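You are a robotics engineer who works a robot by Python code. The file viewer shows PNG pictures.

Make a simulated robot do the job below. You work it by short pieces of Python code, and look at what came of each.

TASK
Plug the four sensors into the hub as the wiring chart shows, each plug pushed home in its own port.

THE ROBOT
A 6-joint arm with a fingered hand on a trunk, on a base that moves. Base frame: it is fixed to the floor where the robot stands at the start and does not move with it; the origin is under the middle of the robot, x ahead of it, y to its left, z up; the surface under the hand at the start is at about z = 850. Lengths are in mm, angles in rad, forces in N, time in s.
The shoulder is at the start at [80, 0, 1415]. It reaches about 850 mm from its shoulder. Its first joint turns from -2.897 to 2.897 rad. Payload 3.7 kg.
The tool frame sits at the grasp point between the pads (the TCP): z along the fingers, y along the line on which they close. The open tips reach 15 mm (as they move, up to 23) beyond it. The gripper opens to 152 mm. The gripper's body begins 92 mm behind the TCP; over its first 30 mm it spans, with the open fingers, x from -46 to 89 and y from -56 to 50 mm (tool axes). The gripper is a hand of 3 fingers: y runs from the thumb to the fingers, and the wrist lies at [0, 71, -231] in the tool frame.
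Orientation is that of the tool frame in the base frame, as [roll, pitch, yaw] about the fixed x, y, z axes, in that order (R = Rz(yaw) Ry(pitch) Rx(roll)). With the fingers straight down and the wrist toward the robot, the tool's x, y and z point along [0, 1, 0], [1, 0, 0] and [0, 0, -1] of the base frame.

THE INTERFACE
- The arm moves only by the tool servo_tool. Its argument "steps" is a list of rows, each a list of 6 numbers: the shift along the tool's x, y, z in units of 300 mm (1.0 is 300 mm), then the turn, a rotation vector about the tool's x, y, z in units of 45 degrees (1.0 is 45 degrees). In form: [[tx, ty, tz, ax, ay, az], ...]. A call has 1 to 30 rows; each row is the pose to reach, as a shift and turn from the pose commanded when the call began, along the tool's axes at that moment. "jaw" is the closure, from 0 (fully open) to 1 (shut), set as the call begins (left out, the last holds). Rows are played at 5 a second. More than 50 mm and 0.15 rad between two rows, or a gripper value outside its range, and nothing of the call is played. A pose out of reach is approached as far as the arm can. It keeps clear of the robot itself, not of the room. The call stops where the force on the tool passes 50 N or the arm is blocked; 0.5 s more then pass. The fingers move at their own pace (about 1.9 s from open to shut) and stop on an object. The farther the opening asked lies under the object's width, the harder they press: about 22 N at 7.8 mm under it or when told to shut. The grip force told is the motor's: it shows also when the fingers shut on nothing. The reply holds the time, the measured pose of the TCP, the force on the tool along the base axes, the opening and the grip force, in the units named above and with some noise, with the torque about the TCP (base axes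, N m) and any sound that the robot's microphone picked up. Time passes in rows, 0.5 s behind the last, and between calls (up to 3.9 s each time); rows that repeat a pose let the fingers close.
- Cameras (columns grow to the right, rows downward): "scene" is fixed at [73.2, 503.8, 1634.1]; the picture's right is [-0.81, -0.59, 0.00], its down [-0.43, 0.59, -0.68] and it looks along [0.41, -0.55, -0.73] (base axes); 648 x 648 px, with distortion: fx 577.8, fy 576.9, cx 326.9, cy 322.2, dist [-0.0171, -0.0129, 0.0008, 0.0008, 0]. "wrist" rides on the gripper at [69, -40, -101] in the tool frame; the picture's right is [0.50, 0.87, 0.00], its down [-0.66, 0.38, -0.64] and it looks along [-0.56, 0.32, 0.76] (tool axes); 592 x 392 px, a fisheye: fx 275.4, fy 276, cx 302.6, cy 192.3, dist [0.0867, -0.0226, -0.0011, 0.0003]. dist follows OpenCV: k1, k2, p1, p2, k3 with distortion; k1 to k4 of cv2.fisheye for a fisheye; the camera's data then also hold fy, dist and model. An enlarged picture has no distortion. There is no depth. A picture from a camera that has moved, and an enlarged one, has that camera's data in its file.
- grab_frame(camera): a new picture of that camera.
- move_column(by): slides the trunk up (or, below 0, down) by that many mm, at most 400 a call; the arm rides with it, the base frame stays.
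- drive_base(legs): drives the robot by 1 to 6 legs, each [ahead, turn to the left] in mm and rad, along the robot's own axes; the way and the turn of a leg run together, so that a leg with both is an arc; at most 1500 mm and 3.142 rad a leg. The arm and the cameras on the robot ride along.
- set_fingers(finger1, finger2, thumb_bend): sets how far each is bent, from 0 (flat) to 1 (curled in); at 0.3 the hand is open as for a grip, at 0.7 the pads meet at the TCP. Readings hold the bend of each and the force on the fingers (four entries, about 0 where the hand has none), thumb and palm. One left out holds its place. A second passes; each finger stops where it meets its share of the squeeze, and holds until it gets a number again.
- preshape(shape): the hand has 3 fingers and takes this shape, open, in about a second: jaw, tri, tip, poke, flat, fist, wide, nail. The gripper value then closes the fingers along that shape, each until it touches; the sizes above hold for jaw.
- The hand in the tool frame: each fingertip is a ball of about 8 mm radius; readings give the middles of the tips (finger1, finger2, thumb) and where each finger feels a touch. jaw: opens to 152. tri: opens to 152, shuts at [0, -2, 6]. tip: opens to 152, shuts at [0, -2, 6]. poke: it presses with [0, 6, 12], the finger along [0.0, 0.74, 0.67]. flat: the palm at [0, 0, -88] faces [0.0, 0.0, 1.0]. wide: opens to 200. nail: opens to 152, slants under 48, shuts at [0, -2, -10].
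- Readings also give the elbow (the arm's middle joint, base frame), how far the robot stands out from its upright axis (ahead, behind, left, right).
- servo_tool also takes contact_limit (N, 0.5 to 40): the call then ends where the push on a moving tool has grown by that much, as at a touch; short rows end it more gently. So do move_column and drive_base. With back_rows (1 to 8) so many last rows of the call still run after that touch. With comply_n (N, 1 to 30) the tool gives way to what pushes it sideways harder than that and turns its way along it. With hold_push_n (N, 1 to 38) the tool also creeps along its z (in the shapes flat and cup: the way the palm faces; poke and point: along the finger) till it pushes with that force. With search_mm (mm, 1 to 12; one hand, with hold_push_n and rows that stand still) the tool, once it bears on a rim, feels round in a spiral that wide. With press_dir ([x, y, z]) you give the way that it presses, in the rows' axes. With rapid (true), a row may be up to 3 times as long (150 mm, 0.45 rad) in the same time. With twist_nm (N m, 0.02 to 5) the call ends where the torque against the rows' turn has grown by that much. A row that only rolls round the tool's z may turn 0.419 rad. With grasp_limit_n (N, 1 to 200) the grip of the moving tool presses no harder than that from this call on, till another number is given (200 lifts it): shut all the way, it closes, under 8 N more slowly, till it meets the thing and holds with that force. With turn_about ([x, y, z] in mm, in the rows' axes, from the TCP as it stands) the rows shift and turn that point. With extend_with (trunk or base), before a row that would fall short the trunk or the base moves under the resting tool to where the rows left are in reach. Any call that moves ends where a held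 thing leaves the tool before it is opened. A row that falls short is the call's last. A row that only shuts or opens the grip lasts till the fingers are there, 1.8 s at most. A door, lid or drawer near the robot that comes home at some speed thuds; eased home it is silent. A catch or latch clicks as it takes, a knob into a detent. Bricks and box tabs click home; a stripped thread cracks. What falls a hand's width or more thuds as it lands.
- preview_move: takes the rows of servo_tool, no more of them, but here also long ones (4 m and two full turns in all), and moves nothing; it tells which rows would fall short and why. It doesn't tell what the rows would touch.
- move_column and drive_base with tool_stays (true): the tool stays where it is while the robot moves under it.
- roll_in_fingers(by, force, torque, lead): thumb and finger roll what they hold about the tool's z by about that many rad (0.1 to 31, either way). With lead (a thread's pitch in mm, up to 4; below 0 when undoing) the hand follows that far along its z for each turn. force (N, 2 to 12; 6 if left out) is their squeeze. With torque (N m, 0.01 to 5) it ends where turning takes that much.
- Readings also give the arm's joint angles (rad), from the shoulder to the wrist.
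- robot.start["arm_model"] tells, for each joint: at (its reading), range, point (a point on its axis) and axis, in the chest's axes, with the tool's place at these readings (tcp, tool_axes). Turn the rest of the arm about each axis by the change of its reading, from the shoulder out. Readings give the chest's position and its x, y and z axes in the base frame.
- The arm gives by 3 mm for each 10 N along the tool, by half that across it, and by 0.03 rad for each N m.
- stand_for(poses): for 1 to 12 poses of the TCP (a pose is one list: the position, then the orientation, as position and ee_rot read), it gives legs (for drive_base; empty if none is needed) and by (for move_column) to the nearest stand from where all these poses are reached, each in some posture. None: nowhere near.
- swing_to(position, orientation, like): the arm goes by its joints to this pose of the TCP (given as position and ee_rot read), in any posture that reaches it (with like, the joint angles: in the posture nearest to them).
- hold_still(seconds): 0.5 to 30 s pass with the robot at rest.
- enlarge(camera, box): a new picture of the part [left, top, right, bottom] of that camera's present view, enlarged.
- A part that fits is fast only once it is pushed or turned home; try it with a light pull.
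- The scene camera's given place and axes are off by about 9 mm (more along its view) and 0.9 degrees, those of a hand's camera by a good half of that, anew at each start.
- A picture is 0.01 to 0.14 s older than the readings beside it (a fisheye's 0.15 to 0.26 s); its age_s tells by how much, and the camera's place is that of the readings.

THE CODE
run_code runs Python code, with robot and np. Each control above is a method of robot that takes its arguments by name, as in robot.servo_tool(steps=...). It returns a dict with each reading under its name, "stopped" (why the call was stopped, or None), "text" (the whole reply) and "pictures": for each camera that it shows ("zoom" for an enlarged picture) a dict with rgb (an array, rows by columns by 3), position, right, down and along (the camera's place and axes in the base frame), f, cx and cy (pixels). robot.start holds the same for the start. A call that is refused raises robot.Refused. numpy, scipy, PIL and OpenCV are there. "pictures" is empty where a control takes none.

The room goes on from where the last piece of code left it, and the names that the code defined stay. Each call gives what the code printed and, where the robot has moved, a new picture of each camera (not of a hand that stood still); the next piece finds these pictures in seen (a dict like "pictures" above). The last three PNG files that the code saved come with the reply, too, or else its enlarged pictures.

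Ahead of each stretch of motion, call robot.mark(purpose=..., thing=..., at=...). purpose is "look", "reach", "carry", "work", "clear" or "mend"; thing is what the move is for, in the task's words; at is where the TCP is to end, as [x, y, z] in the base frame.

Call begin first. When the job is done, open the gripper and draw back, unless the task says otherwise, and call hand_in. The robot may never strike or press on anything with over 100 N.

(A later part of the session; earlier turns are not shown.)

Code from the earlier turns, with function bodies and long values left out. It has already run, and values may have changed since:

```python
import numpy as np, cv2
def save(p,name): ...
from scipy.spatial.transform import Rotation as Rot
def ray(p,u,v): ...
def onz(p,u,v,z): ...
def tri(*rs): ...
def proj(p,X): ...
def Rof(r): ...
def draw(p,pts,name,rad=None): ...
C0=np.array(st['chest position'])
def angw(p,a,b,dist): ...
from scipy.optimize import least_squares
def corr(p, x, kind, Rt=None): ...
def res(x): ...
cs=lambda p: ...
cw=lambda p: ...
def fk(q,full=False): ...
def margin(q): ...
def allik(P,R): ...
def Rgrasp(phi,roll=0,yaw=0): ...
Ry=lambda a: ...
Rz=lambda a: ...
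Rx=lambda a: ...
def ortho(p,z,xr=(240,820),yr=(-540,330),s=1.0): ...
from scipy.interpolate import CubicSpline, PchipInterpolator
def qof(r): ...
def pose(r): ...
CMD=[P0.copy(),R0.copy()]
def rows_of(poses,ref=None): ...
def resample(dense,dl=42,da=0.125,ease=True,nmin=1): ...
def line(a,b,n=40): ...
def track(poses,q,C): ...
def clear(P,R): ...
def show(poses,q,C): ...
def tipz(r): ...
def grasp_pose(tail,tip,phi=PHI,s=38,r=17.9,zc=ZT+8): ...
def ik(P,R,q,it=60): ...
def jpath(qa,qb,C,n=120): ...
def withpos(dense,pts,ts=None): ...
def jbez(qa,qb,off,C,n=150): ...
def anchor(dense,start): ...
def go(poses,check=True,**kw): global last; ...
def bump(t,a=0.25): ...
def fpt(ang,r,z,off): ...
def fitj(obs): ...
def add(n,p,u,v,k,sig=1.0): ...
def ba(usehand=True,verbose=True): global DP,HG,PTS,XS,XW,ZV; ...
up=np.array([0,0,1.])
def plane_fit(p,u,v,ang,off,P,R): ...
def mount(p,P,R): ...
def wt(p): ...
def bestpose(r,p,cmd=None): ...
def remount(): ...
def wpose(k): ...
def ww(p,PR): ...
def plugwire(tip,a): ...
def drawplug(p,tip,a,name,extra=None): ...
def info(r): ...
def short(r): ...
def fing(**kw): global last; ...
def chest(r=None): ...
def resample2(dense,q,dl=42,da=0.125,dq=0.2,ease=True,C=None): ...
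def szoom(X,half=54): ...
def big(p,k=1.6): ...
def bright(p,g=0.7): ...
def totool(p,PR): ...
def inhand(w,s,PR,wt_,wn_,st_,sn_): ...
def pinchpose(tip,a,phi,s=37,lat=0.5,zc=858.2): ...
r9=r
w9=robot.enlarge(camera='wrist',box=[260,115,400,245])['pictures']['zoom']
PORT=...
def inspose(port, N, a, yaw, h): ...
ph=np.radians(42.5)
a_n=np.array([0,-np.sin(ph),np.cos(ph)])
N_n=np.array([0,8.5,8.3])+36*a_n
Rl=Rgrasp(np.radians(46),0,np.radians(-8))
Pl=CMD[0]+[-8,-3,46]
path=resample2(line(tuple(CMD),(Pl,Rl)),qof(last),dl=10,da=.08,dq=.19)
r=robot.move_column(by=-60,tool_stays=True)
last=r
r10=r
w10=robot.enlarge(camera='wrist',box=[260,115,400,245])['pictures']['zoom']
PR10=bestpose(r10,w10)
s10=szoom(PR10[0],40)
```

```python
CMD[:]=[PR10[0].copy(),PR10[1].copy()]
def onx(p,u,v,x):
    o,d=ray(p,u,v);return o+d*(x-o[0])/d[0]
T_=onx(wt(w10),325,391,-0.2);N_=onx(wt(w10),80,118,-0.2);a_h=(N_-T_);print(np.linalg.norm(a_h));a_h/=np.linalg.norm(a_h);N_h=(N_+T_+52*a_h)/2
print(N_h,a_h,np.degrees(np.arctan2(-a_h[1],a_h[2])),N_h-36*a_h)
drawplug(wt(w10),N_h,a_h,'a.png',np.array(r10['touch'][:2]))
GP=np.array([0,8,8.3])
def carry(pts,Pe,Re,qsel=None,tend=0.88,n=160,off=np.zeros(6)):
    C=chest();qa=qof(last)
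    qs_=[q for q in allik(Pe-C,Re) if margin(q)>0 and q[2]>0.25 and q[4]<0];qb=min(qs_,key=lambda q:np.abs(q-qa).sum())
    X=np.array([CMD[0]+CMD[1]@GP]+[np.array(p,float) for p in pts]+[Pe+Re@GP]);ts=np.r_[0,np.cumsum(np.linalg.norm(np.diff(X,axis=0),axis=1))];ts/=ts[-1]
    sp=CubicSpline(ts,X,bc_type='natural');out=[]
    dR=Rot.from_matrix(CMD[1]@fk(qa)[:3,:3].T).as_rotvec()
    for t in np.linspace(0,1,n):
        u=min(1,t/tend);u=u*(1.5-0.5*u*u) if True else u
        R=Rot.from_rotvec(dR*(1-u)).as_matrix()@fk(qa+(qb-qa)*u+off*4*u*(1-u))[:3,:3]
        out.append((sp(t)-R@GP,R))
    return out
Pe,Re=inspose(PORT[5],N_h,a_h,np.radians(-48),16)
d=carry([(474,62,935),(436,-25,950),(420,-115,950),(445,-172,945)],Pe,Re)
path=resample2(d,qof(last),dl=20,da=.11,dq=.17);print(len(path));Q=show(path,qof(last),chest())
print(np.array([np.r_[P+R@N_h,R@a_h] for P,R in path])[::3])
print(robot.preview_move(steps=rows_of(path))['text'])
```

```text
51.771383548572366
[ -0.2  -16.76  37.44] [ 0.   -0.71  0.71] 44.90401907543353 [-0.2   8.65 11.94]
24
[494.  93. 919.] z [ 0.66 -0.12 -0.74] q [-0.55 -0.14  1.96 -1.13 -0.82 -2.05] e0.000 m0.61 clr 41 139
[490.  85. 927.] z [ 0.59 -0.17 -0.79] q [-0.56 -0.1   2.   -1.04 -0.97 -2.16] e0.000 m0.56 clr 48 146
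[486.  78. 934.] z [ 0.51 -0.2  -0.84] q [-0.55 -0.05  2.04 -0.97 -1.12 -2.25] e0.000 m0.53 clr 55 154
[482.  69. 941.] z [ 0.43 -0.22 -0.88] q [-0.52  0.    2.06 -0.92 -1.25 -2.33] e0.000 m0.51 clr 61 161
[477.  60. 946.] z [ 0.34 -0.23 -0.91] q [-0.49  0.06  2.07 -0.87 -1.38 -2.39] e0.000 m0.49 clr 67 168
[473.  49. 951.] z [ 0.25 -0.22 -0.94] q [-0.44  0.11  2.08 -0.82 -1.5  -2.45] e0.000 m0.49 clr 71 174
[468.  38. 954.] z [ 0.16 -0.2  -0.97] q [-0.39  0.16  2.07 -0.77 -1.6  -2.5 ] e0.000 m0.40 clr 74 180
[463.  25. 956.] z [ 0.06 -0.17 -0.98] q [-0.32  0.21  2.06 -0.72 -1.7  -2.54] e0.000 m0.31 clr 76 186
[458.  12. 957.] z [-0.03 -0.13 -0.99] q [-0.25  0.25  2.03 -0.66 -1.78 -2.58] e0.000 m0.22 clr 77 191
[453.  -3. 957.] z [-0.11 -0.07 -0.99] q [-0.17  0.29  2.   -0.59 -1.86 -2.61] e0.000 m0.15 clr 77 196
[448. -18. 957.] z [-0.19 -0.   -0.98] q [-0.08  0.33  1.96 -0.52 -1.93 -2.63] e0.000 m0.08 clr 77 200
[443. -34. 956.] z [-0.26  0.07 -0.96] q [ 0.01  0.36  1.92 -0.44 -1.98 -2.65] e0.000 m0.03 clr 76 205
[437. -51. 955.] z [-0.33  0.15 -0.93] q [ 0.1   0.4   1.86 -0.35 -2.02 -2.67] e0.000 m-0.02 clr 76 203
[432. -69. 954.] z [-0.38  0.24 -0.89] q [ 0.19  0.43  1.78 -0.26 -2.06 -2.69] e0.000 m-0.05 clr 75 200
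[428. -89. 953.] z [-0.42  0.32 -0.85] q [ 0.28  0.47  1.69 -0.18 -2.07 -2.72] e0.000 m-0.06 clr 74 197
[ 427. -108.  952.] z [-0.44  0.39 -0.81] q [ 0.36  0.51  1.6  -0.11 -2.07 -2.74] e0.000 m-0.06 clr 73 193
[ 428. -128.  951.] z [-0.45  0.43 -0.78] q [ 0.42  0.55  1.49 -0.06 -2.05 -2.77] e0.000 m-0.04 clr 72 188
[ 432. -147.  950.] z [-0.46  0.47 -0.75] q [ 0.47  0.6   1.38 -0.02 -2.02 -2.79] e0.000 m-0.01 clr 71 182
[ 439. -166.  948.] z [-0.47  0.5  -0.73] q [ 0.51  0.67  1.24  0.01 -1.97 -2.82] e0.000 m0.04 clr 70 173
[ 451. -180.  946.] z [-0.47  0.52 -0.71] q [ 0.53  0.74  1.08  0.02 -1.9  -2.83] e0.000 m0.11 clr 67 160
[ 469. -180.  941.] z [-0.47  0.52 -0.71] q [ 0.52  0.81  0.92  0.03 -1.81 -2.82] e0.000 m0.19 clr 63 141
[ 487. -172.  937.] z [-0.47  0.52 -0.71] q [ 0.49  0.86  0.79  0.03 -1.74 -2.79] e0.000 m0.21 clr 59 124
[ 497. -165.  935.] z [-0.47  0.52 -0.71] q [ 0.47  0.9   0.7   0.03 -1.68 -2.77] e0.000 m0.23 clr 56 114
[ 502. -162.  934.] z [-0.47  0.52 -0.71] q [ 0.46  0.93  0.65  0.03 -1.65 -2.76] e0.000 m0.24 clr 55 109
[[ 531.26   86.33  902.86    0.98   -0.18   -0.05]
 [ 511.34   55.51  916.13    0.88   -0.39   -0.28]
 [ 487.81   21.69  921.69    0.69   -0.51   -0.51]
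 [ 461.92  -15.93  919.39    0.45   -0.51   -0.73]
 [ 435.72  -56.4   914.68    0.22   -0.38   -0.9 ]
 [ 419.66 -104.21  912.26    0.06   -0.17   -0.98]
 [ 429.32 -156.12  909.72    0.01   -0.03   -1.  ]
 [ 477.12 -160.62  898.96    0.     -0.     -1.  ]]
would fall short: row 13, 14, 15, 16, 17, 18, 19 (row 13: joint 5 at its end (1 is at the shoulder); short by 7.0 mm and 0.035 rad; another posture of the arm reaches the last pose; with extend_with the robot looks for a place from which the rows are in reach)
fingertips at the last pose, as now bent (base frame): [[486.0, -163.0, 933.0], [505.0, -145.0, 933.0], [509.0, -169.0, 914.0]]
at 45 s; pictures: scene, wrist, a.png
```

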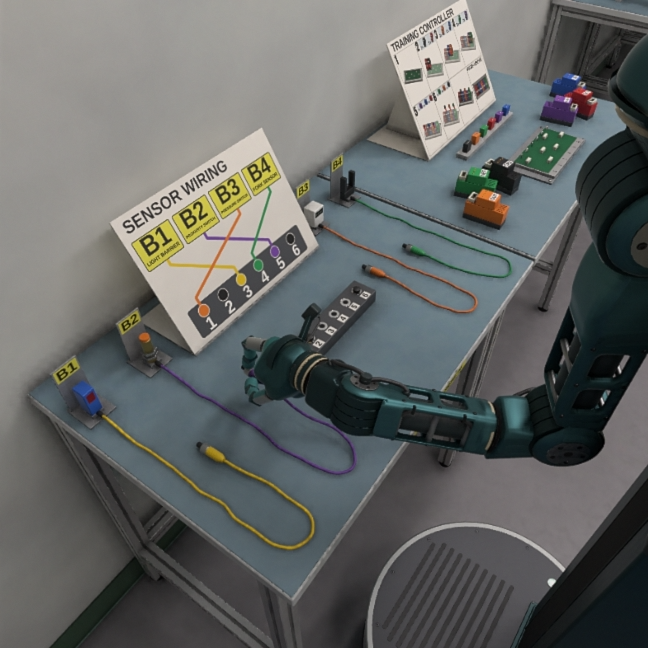

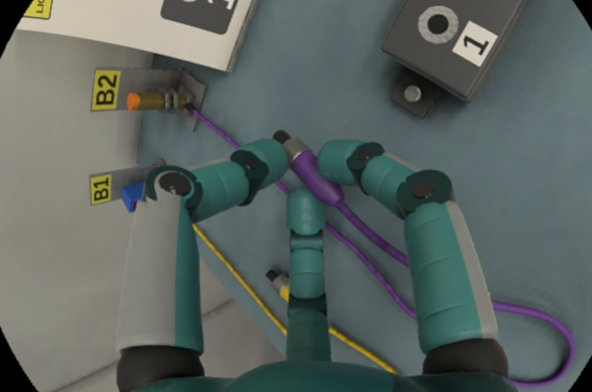

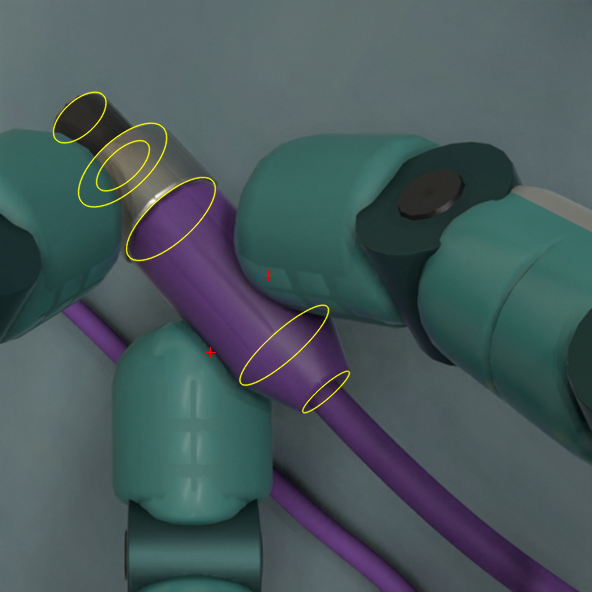

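```python
def carry(pts,Pe,Re,prof=lambda t:t,n=160,off=np.zeros(6)):
    C=chest();qa=qof(last)
    qs_=[q for q in allik(Pe-C,Re) if margin(q)>0 and q[2]>0.25 and q[4]<0];qb=min(qs_,key=lambda q:np.abs(q-qa).sum())
    X=np.array([CMD[0]+CMD[1]@GP]+[np.array(p,float) for p in pts]+[Pe+Re@GP]);ts=np.r_[0,np.cumsum(np.linalg.norm(np.diff(X,axis=0),axis=1))];ts/=ts[-1]
    sp=CubicSpline(ts,X,bc_type='natural');out=[]
    dR=Rot.from_matrix(CMD[1]@fk(qa)[:3,:3].T).as_rotvec()
    for t in np.linspace(0,1,n):
        u=prof(t);R=Rot.from_rotvec(dR*(1-u)).as_matrix()@fk(qa+(qb-qa)*u+off*4*u*(1-u))[:3,:3]
        out.append((sp(t)-R@GP,R))
    return out
ph=np.radians(43.5);a_h=np.array([0,-np.sin(ph),np.cos(ph)]);N_h=np.array([0,8,9.3])+37.5*a_h
Pe,Re=inspose(PORT[5],N_h,a_h,np.radians(-48),15)
d=carry([(476,62,932),(440,-25,942),(425,-112,944),(448,-168,942)],Pe,Re,prof=lambda t:t+0.06*np.sin(np.pi*t))
path=resample2(d,qof(last),dl=20,da=.11,dq=.17);Q=track(path,qof(last),chest());print(len(path),min(margin(q[:6]) for q in Q))
print(np.array([np.r_[P+R@N_h,R@a_h] for P,R in path])[::3])
robot.mark(purpose='carry',thing='purple plug of sensor B2 to port 5',at=[float(x) for x in Pe])
r=go(path);info(r)
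def look(r,wbox=(235,75,385,225),half=27,X=None):
    w=robot.enlarge(camera='wrist',box=list(wbox))['pictures']['zoom'];PR=bestpose(r,w,tuple(CMD))
    s=szoom(X if X is not None else PR[0]+[-5,5,-25],half);return w,s,PR
r12=r;w12,s12,PR12=look(r12,X=PORT[5]+[0,0,30],half=36)
drawplug(wt(w12),N_h,a_h,'a.png',[PR12[1].T@(PORT[5]-PR12[0])]);drawplug(totool(cs(s12),PR12),N_h,a_h,'b.png',[PR12[1].T@(PORT[5]-PR12[0])])
```

```text
22 0.06105535519999261
[[ 530.65   84.54  905.49    0.98   -0.18   -0.08]
 [ 506.62   42.21  922.46    0.87   -0.39   -0.29]
 [ 479.34   -8.14  921.86    0.69   -0.51   -0.52]
 [ 451.45  -61.05  913.78    0.46   -0.51   -0.73]
 [ 433.71 -112.21  909.76    0.25   -0.41   -0.88]
 [ 438.16 -162.16  907.14    0.12   -0.26   -0.96]
 [ 470.31 -167.54  899.5     0.03   -0.09   -1.  ]
 [ 492.7  -150.9   894.2     0.     -0.     -1.  ]]
t: 49.9
position: [501.3, -159.5, 931.0]
ee_rot: [2.385, 0.003, -2.412]
ft_force: [-0.7, -0.3, 0.0]
torque: [-0.02, 0.01, 0.02]
gripper_width: 14.8
finger_force: 6.9
bend: [0.66, 0.66, 0.64]
finger forces: [7.3, 7.1, 0.0, 0.1, 0.0, 0.0]
fingertips: [[12.9, 8.2, 7.6], [-12.8, 7.9, 6.6], [0.1, -18.8, 6.4]]
touch: [[7.3, 7.8, 7.2], [-6.7, 8.8, 7.8], -]
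joint angles: [0.454, 0.873, 0.0, 0.77, 0.024, -1.695, -2.752]
err [ 0.43  0.47 -1.94] [ 0.   -0.23 -0.2 ]
tips [[484.2, -159.8, 931.1], [504.0, -143.3, 931.7], [507.4, -166.4, 913.4]]
touch [[488.8, -156.5, 931.1], [498.5, -146.3, 931.4], None]
at 50 s; pictures: scene, wrist, a.png, b.png
```

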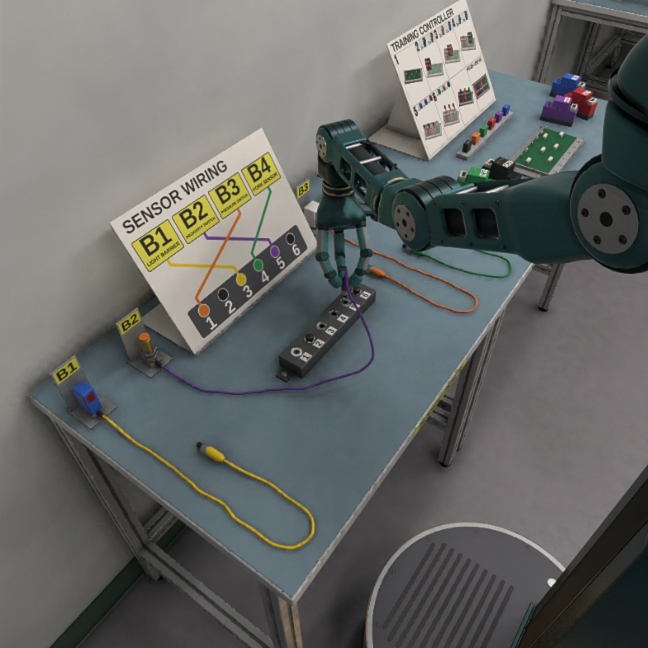

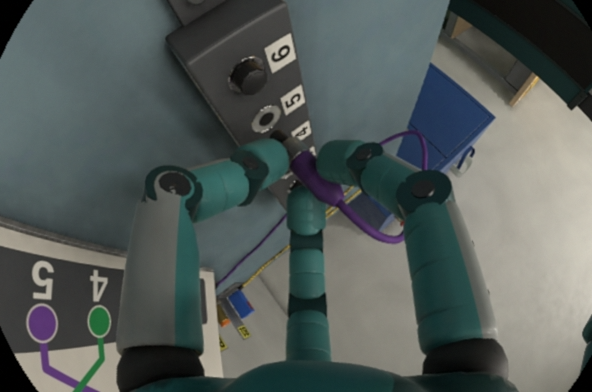

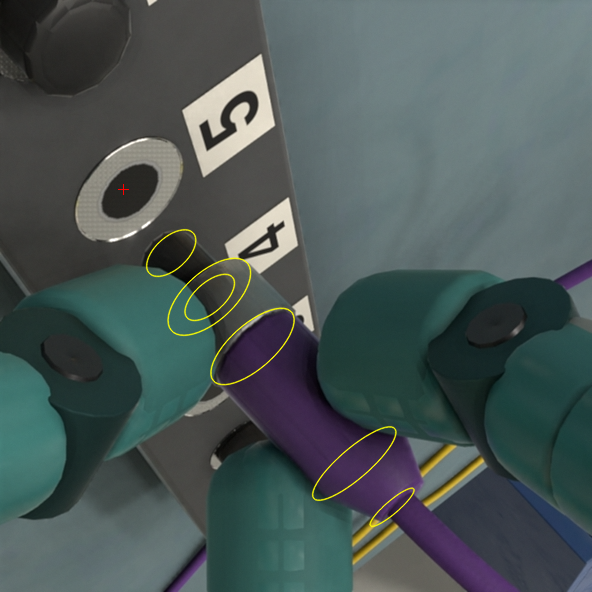

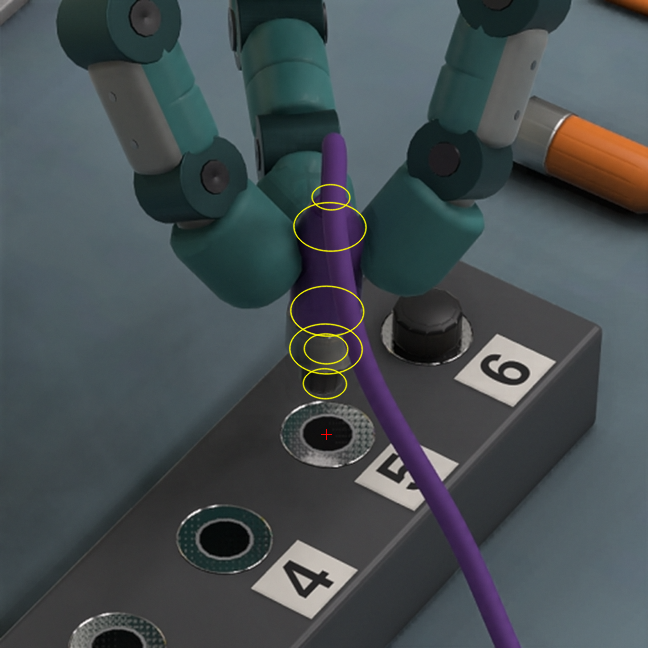

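```python
w12b=robot.enlarge(camera='wrist',box=[245,85,355,215])['pictures']['zoom']
s12b=szoom(PORT[5]+[0,0,32],22)
save(big(bright(w12b,.6)),'a.png');save(big(bright(s12b,.55),1.4),'b.png')
```

```text
at 50 s; pictures: a.png, b.png
```

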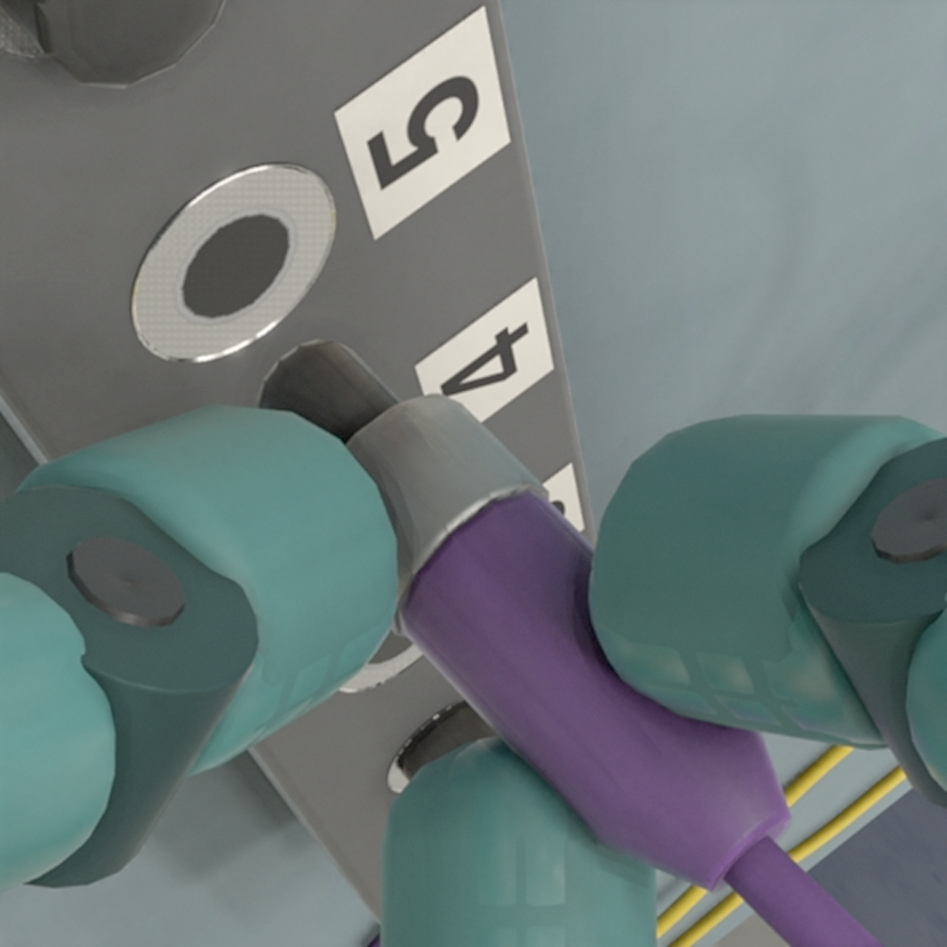

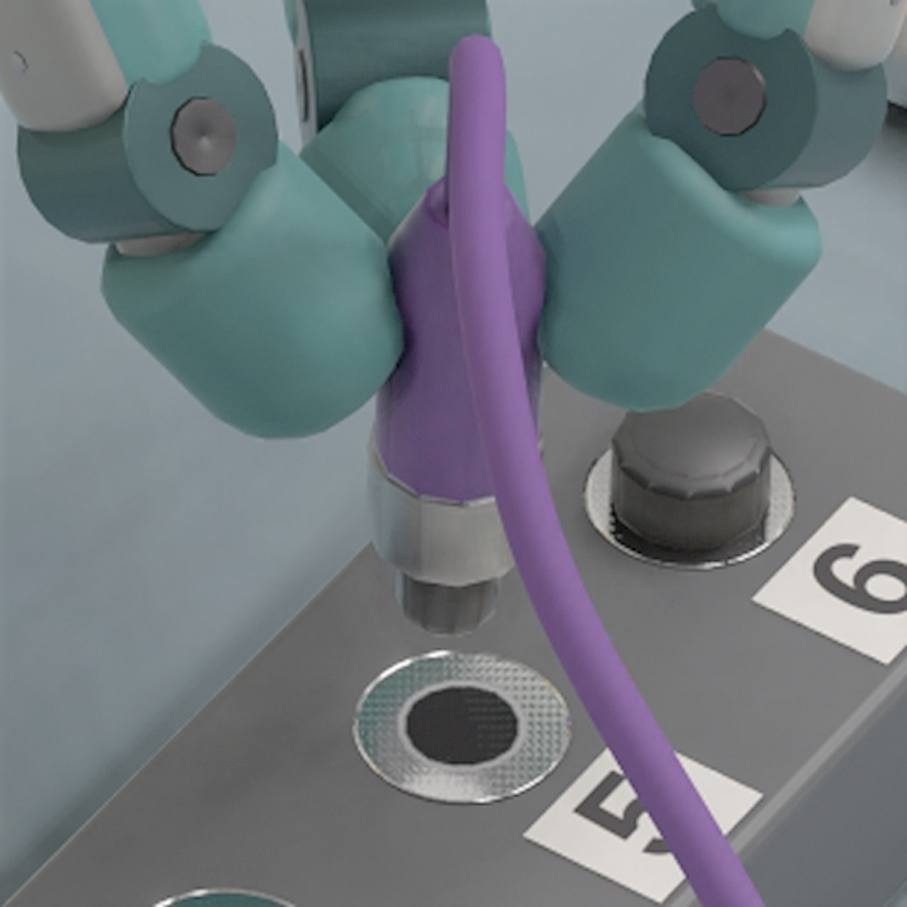

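```python
def pin(p,X,u,v):
    o,d=ray(p,u,v);e=(X-o)-((X-o)@d)*d;q=dict(p);q['position']=o+e;print('pin shift',e);return q
def fitplug(views,N0,a0,verbose=True,prior=None):
    e1=np.cross(a0,[0.3,0.5,0.8]);e1/=np.linalg.norm(e1);e2=np.cross(a0,e1);th=np.linspace(0,2*np.pi,361)
    def unp(x):
        a=a0+x[3]*e1+x[4]*e2;return N0+x[:3],a/np.linalg.norm(a)
    def f(x):
        N,a=unp(x);u1=np.cross(a,e2);u1/=np.linalg.norm(u1);u2=np.cross(a,u1);r=[]
        for p,feats in views:
            for kind,pts in feats:
                for uv in pts:
                    o,d=ray(p,*uv)
                    if kind[0]=='s':
                        n=np.cross(d,a);n/=np.linalg.norm(n);r.append(abs((o-N)@n)-kind[1])
                    elif kind[0]=='p':
                        r+=list(np.cross(N-a*kind[1]-o,d))
                    else:
                        c=N-a*kind[1];Y=c+kind[2]*(np.outer(np.cos(th),u1)+np.outer(np.sin(th),u2))
                        V=(Y-o)-np.outer((Y-o)@d,d);i=np.argmin(np.linalg.norm(V,axis=1))%360
                        t=V[i+1]-V[i-1 if i else 359];n=np.cross(t,d);n/=np.linalg.norm(n);r.append(V[i]@n)
        if prior: r+=list(prior(N,a))
        return np.array(r)
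    s=least_squares(f,np.zeros(5),x_scale=[1,1,1,.03,.03],diff_step=None,loss='soft_l1',f_scale=.3)
    if verbose: print('rms',np.sqrt(np.mean(s.fun**2)).round(2),s.fun.round(1))
    return unp(s.x)
NOSE=('c',0.3,4.5);RF=('c',10,7.5);RR=('c',20.7,7.5);TL=('c',52,3.8);SN=('s',4.5);SR=('s',7.5);SB=('s',7.25)
pw=pin(ww(big(bright(w12b,.6)),PR12),PORT[5],236,266);ps=pin(cs(big(bright(s12b,.55),1.4)),PORT[5],462,726)
vw=(pw,[(SN,[(370,371),(392,396)]),(NOSE,[(262,400),(272,368),(300,346),(325,340)]),(RF,[(352,437),(385,410),(420,395)]),(SR,[(490,430),(520,462)]),(RR,[(520,487),(470,512),(425,565),(400,605)]),(SB,[(440,675),(500,737),(570,524),(590,546)]),(TL,[(790,820),(712,890)])])
vs=(ps,[(NOSE,[(402,610),(420,626),(447,633),(478,626),(495,607)]),(SN,[(397,585),(500,590)]),(RF,[(377,548),(410,577),(450,585),(490,579)]),(RR,[(385,480),(420,497),(460,502),(495,497)]),(SR,[(369,490)]),(SB,[(377,420),(541,380),(389,255),(545,265)])])
Nw,aw=fitplug([vw,vs],PR12[0]+PR12[1]@N_h,PR12[1]@a_h)
print('nose-port',Nw-PORT[5],'axis',aw.round(3),'tool',PR12[1].T@(Nw-PR12[0]),PR12[1].T@aw)
drawplug(pw,Nw,aw,'a.png',[PORT[5]]);drawplug(ps,Nw,aw,'b.png',[PORT[5]])
print('hole dia',np.linalg.norm(onz(ps,405,726,879.2)-onz(ps,519,726,879.2)),'chamfer',np.linalg.norm(onz(ps,398,726,879.2)-onz(ps,527,726,879.2)))
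```

```text
pin shift [ 0.77 -0.38 -0.71]
pin shift [ 0.21  0.2  -0.06]
rms 0.27 [ 0.2  0.1  0.1 -0.6 -0.5 -0.3  0.  -0.  -0.   0.7  0.6 -0.1 -0.   0.5  0.3  0.2  0.1  0.2  0.1 -0.1  0.  -0.2 -0.1 -0.   0.   0.2  0.3  0.1 -0.1
 -0.1  0.1  0.1 -0.4  0.1  0.4  0.3  0.3  0.1 -0.2 -0.3 -0.5]
nose-port [ 2.66 -1.35 13.72] axis [ 0.06 -0.06 -1.  ] tool [ -0.46 -19.93  35.4 ] [-0.   -0.74  0.67]
hole dia 10.45039027583324 chamfer 11.825439683184083
at 50 s; pictures: a.png, b.png
```

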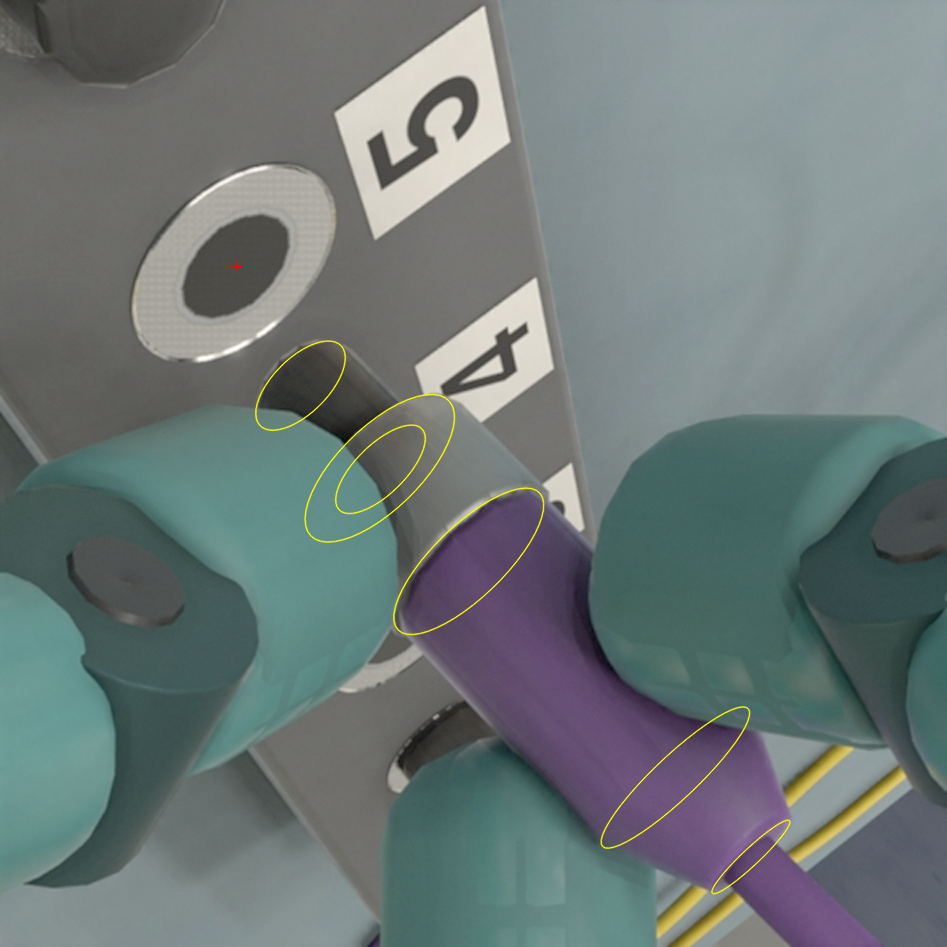

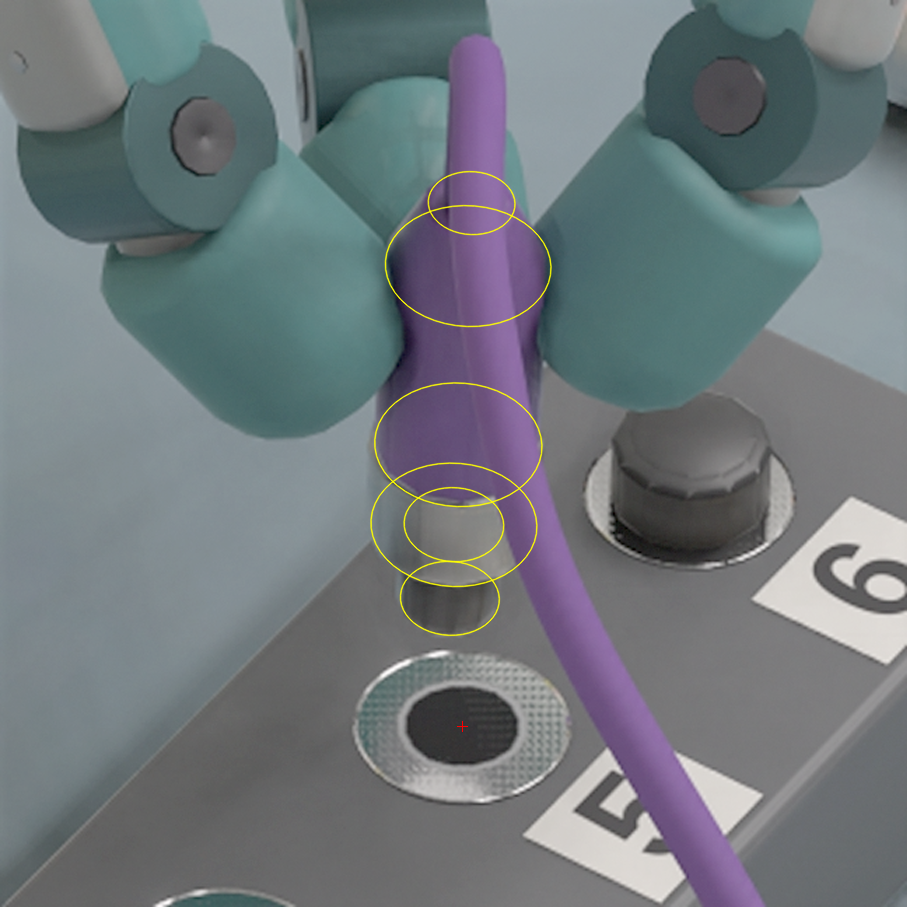

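```python
def aligned(Nw,aw,port,h):
    ax=np.cross(aw,[0,0,-1.]);Rd=Rot.from_rotvec(ax/np.linalg.norm(ax)*np.arcsin(np.linalg.norm(ax))).as_matrix()
    return port+up*h+Rd@(CMD[0]-Nw),Rd@CMD[1]
def sound(r):
    print([l for l in r['text'].split('\n') if 'sound' in l or 'click' in l or 'heard' in l])
Pa,Ra=aligned(Nw,aw,PORT[5],0);A5=(Pa.copy(),Ra.copy())
path=resample2(line(tuple(CMD),(Pa+up*4,Ra)),qof(last),dl=4,da=.035,ease=False)+[(Pa+up*z,Ra) for z in np.arange(2,-10.1,-1.5)]
Q=track(path,qof(last),chest());print(len(path),Q[-1])
robot.mark(purpose='work',thing='purple plug of sensor B2 into port 5',at=[float(x) for x in Pa-up*10])
r=go(path,contact_limit=4);info(r);print('depth',pose(r)[0]-Pa)
r13=r;w13=robot.enlarge(camera='wrist',box=[245,85,355,215])['pictures']['zoom'];s13=szoom(PORT[5]+[0,0,25],22)
save(big(bright(w13,.6)),'a.png');save(big(bright(s13,.55),1.4),'b.png')
```

```text
15 [ 0.46  1.06  0.25  0.05 -1.44 -2.78  0.03]
Traceback (most recent call last):
  File "code54", line 11, in <module>
    r=go(path,contact_limit=4);info(r);print('depth',pose(r)[0]-Pa)
  File "code14", line 13, in go
    if 'every row is in reach' not in pv['text']: raise Exception(pv['text'])
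                                                  ^^^^^^^^^^^^^^^^^^^^^^^^^^^
Exception: would fall short: row 8, 9, 10, 11, 12, 13, 14, 15 (row 8: the arm is stretched; short by 3.0 mm and 0.0 rad; the last pose is in reach with the trunk moved by -50.0 mm; with extend_with the robot looks for a place from which the rows are in reach)
fingertips at the last pose, as now bent (base frame): [[484.0, -162.0, 908.0], [503.0, -144.0, 908.0], [506.0, -167.0, 889.0]]
at 50 s; pictures: scene, wrist
```

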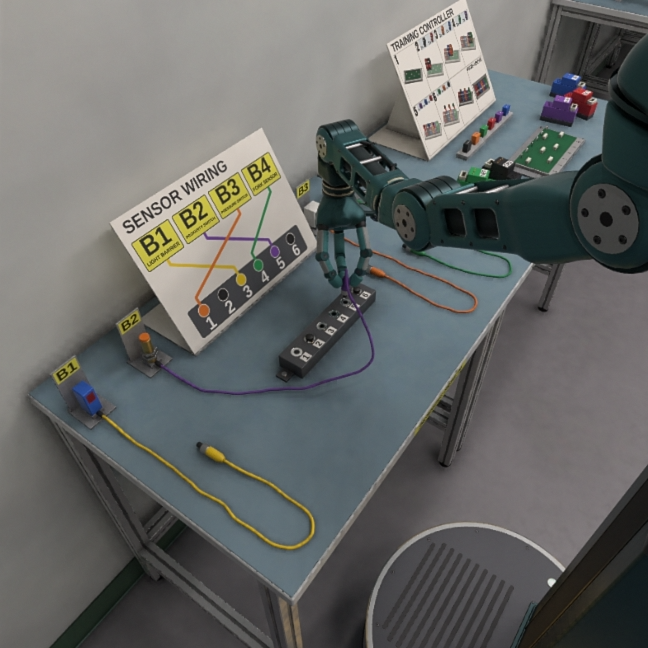

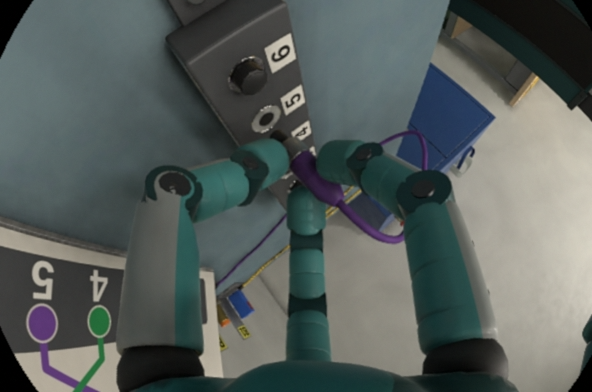

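```python
robot.mark(purpose='carry',thing='purple plug of sensor B2 to port 5',at=[float(x) for x in CMD[0]])
r=robot.move_column(by=-55,tool_stays=True);last=r;short(r);print(r['chest position'])
r13=r;w13=robot.enlarge(camera='wrist',box=[245,85,355,215])['pictures']['zoom'];s13=szoom(PORT[5]+[0,0,32],22)
PR13=bestpose(r13,w13);print(PR13[0]-PR12[0],np.degrees(Rot.from_matrix(PR13[1]@PR12[1].T).as_rotvec()))
Nt,at_=PR12[1].T@(Nw-PR12[0]),PR12[1].T@aw
pw=ww(big(bright(w13,.6)),PR13);ps=pin(cs(big(bright(s13,.55),1.4)),PORT[5],462,726)
drawplug(pw,PR13[0]+PR13[1]@Nt,PR13[1]@at_,'a.png',[PORT[5]]);drawplug(ps,PR13[0]+PR13[1]@Nt,PR13[1]@at_,'b.png',[PORT[5]])
```

```text
t: 51.5
position: [500.6, -159.9, 931.7]
ee_rot: [2.38, 0.002, -2.411]
ft_force: [-0.1, -0.1, -0.7]
torque: [-0.03, -0.04, 0.0]
gripper_width: 14.8
finger_force: 6.7
bend: [0.66, 0.66, 0.64]
finger forces: [7.2, 7.1, 0.0, 0.1, 0.1, 0.1]
fingertips: [[12.9, 8.2, 7.6], [-12.8, 7.9, 6.6], [0.1, -18.8, 6.4]]
touch: [[7.5, 8.0, 7.8], [-6.7, 8.4, 8.1], -]
joint angles: [0.454, 0.885, 0.0, 0.958, 0.028, -1.901, -2.747]
[-0.9, -0.4, 1301.2]
[-1.55  0.17  0.11] [ 0.26  0.17 -0.04]
pin shift [ 0.21  0.2  -0.06]
at 51 s; pictures: scene, wrist, a.png, b.png
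```

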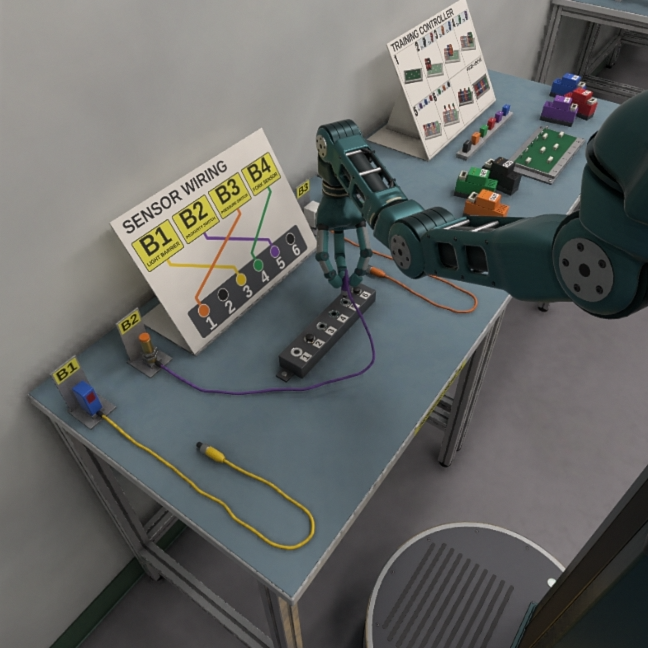

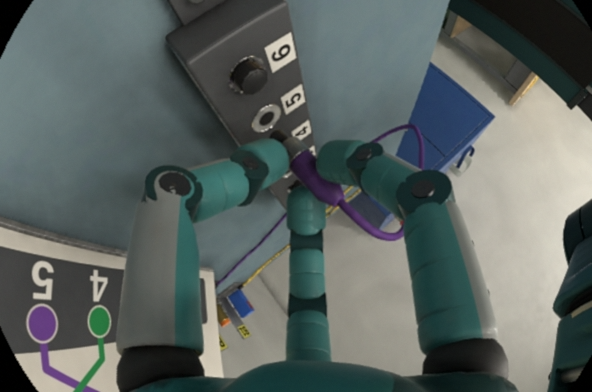

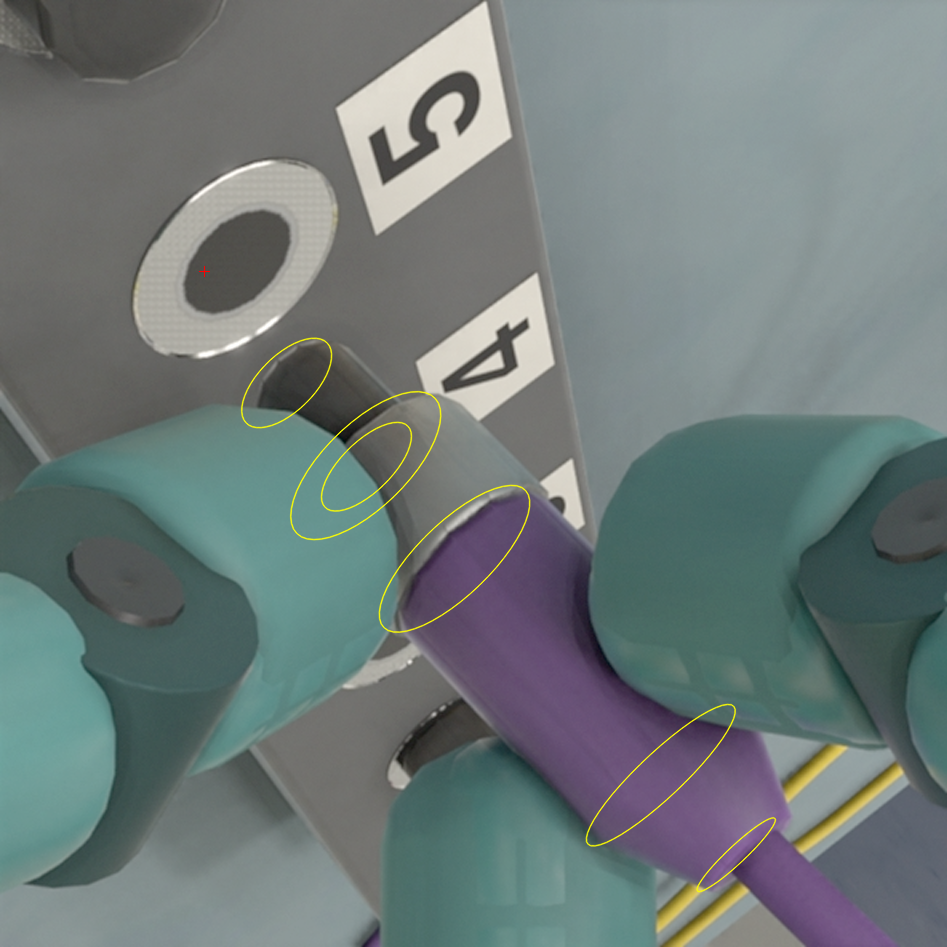

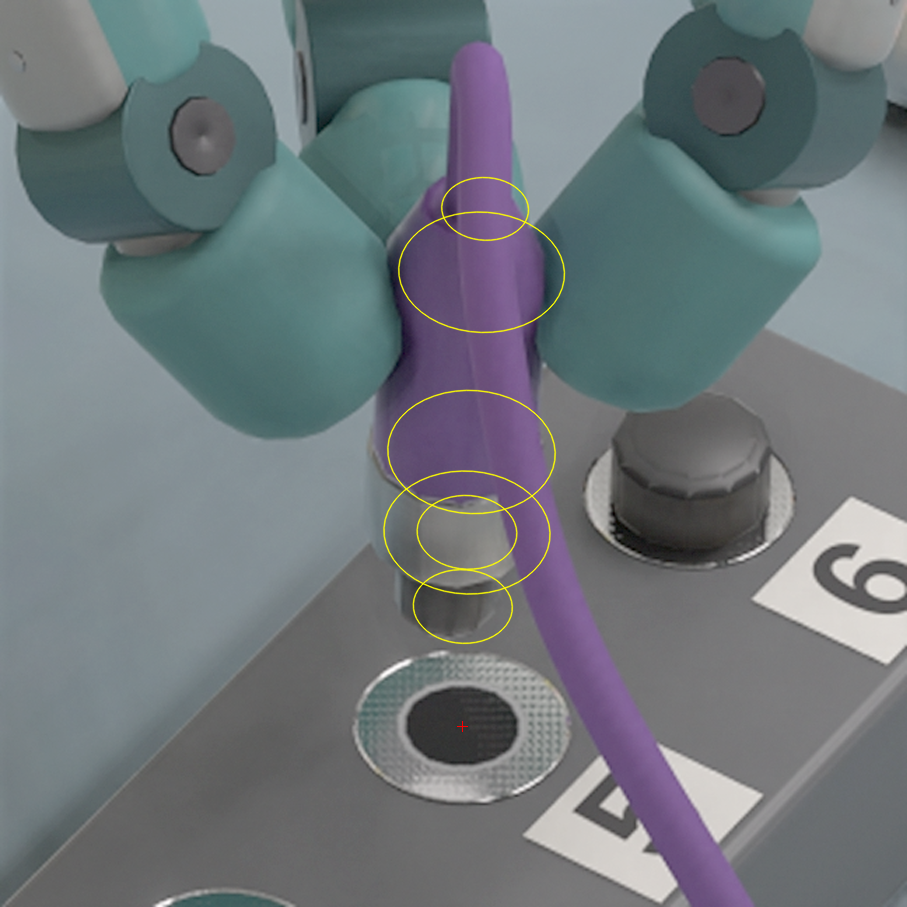

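```python
Pa,Ra=A5
path=resample2(line(tuple(CMD),(Pa+up*4,Ra)),qof(last),dl=4,da=.035,ease=False)+[(Pa+up*z,Ra) for z in np.arange(2,-10.1,-1.5)]
Q=track(path,qof(last),chest());print(len(path),Q[-1])
robot.mark(purpose='work',thing='purple plug of sensor B2 into port 5',at=[float(x) for x in Pa-up*10])
r=go(path,contact_limit=4);info(r);print('depth',pose(r)[0]-Pa)
r14=r;w14=robot.enlarge(camera='wrist',box=[245,85,355,215])['pictures']['zoom'];s14=szoom(PORT[5]+[0,0,32],22)
save(big(bright(w14,.6)),'a.png');save(big(bright(s14,.55),1.4),'b.png')
```

```text
12 [ 0.46  0.98  0.63  0.05 -1.74 -2.76  0.  ]
t: 54.0
position: [500.3, -160.5, 915.4]
ee_rot: [2.303, 0.0, -2.41]
ft_force: [-0.4, 0.0, 0.3]
torque: [0.01, -0.01, 0.02]
gripper_width: 14.8
finger_force: 6.9
bend: [0.66, 0.66, 0.64]
finger forces: [7.2, 7.3, 0.0, 0.0, 0.0, 0.0]
fingertips: [[12.9, 8.2, 7.6], [-12.8, 7.9, 6.6], [0.1, -18.8, 6.4]]
touch: [[7.4, 8.0, 7.7], [-7.5, 9.4, 8.0], -]
joint angles: [0.466, 0.965, 0.0, 0.688, 0.052, -1.784, -2.761]
stopped in row 10: the force on the tool changed by as much as was asked; the commanded pose now lies on the row's line, as far along as the tool got
err [-0.2   0.4   7.08] [ 0.08 -0.28 -0.09]
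tips [[483.3, -160.8, 916.4], [503.0, -144.4, 916.9], [505.4, -166.4, 897.1]]
touch [[487.4, -157.2, 916.2], [497.7, -146.4, 917.0], None]
depth [-0.2   0.4  -2.92]
at 54 s; pictures: scene, wrist, a.png, b.png
```

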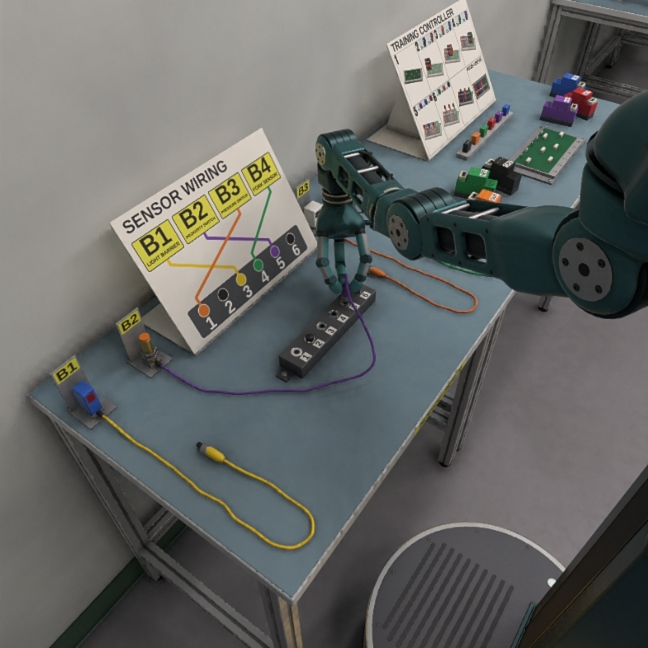

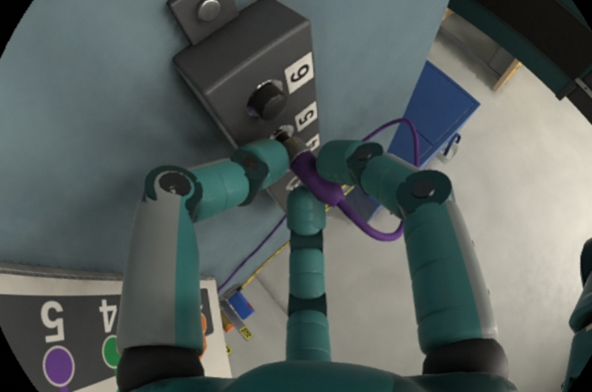

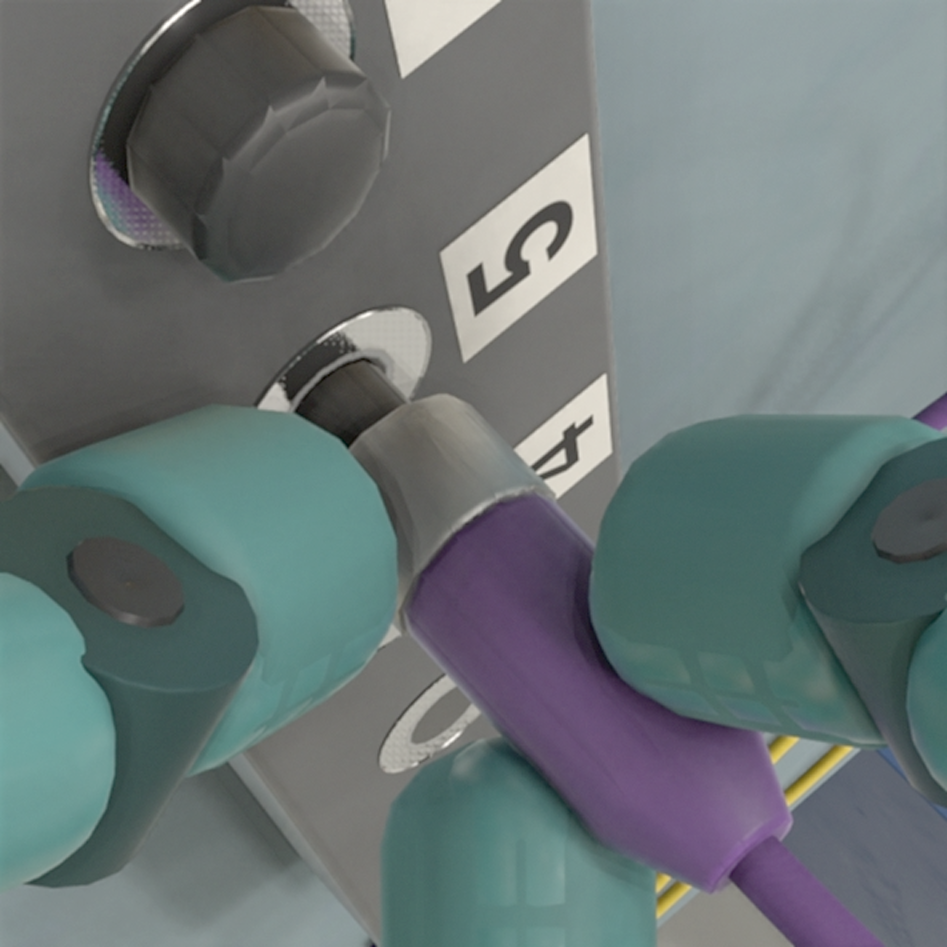

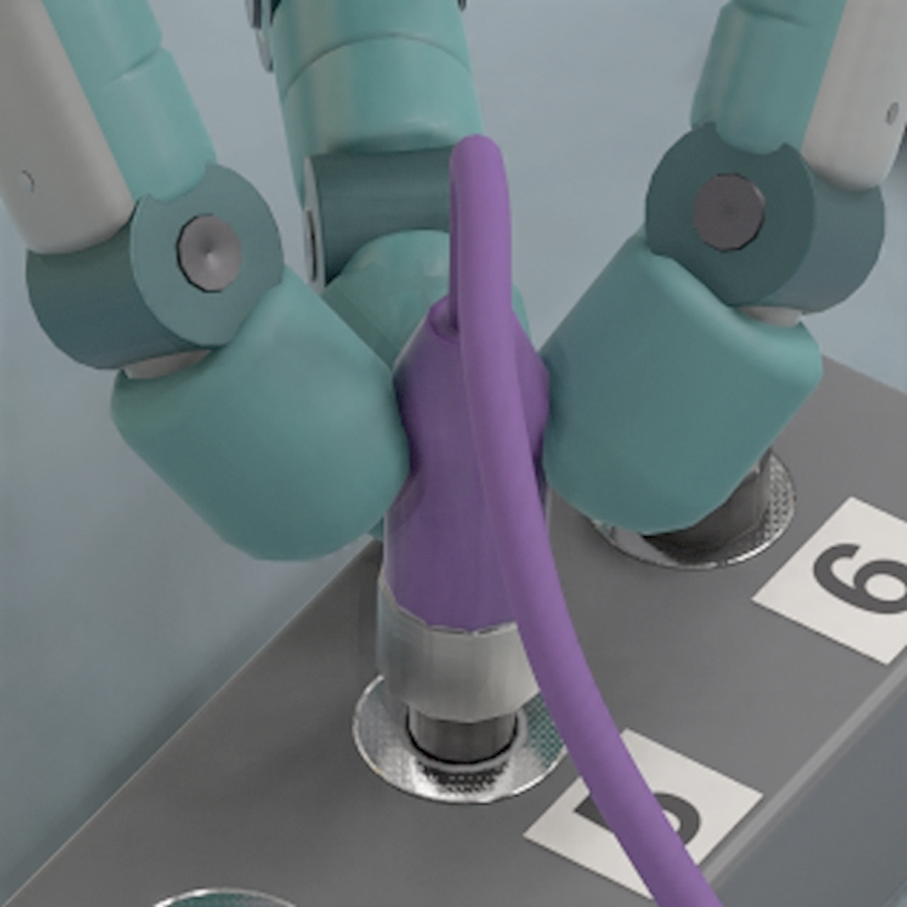

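```python
CMD[1]=Ra.copy();Pc=CMD[0].copy()
r=go([(Pc-up*z,Ra) for z in np.arange(1,10.1,1.0)],contact_limit=8);info(r);print('depth',pose(r)[0]-Pa)
r15=r;w15=robot.enlarge(camera='wrist',box=[245,85,355,215])['pictures']['zoom'];s15=szoom(PORT[5]+[0,0,32],22)
save(big(bright(w15,.6)),'a.png');save(big(bright(s15,.55),1.4),'b.png')
```

```text
t: 56.2
position: [500.6, -162.1, 907.1]
ee_rot: [2.299, 0.001, -2.409]
ft_force: [0.8, -0.4, 6.4]
torque: [0.05, 0.03, 0.02]
gripper_width: 14.6
finger_force: 6.6
bend: [0.66, 0.66, 0.64]
finger forces: [6.1, 6.2, 0.1, 0.0, 0.1, 0.1]
fingertips: [[12.9, 6.9, 8.0], [-13.5, 6.2, 6.4], [0.1, -18.8, 6.4]]
touch: [[7.1, 8.0, 8.4], [-6.5, 7.6, 7.5], -]
joint angles: [0.468, 0.977, 0.0, 0.632, 0.054, -1.742, -2.765]
err [ 0.3 -1.6  1.7] [ 0.29 -0.17 -0.04]
tips [[483.9, -162.9, 906.9], [504.7, -146.5, 907.5], [505.7, -167.9, 888.8]]
touch [[487.6, -158.2, 907.5], [498.3, -149.8, 907.8], None]
depth [  0.1   -1.2  -11.22]
at 56 s; pictures: scene, wrist, a.png, b.png
```

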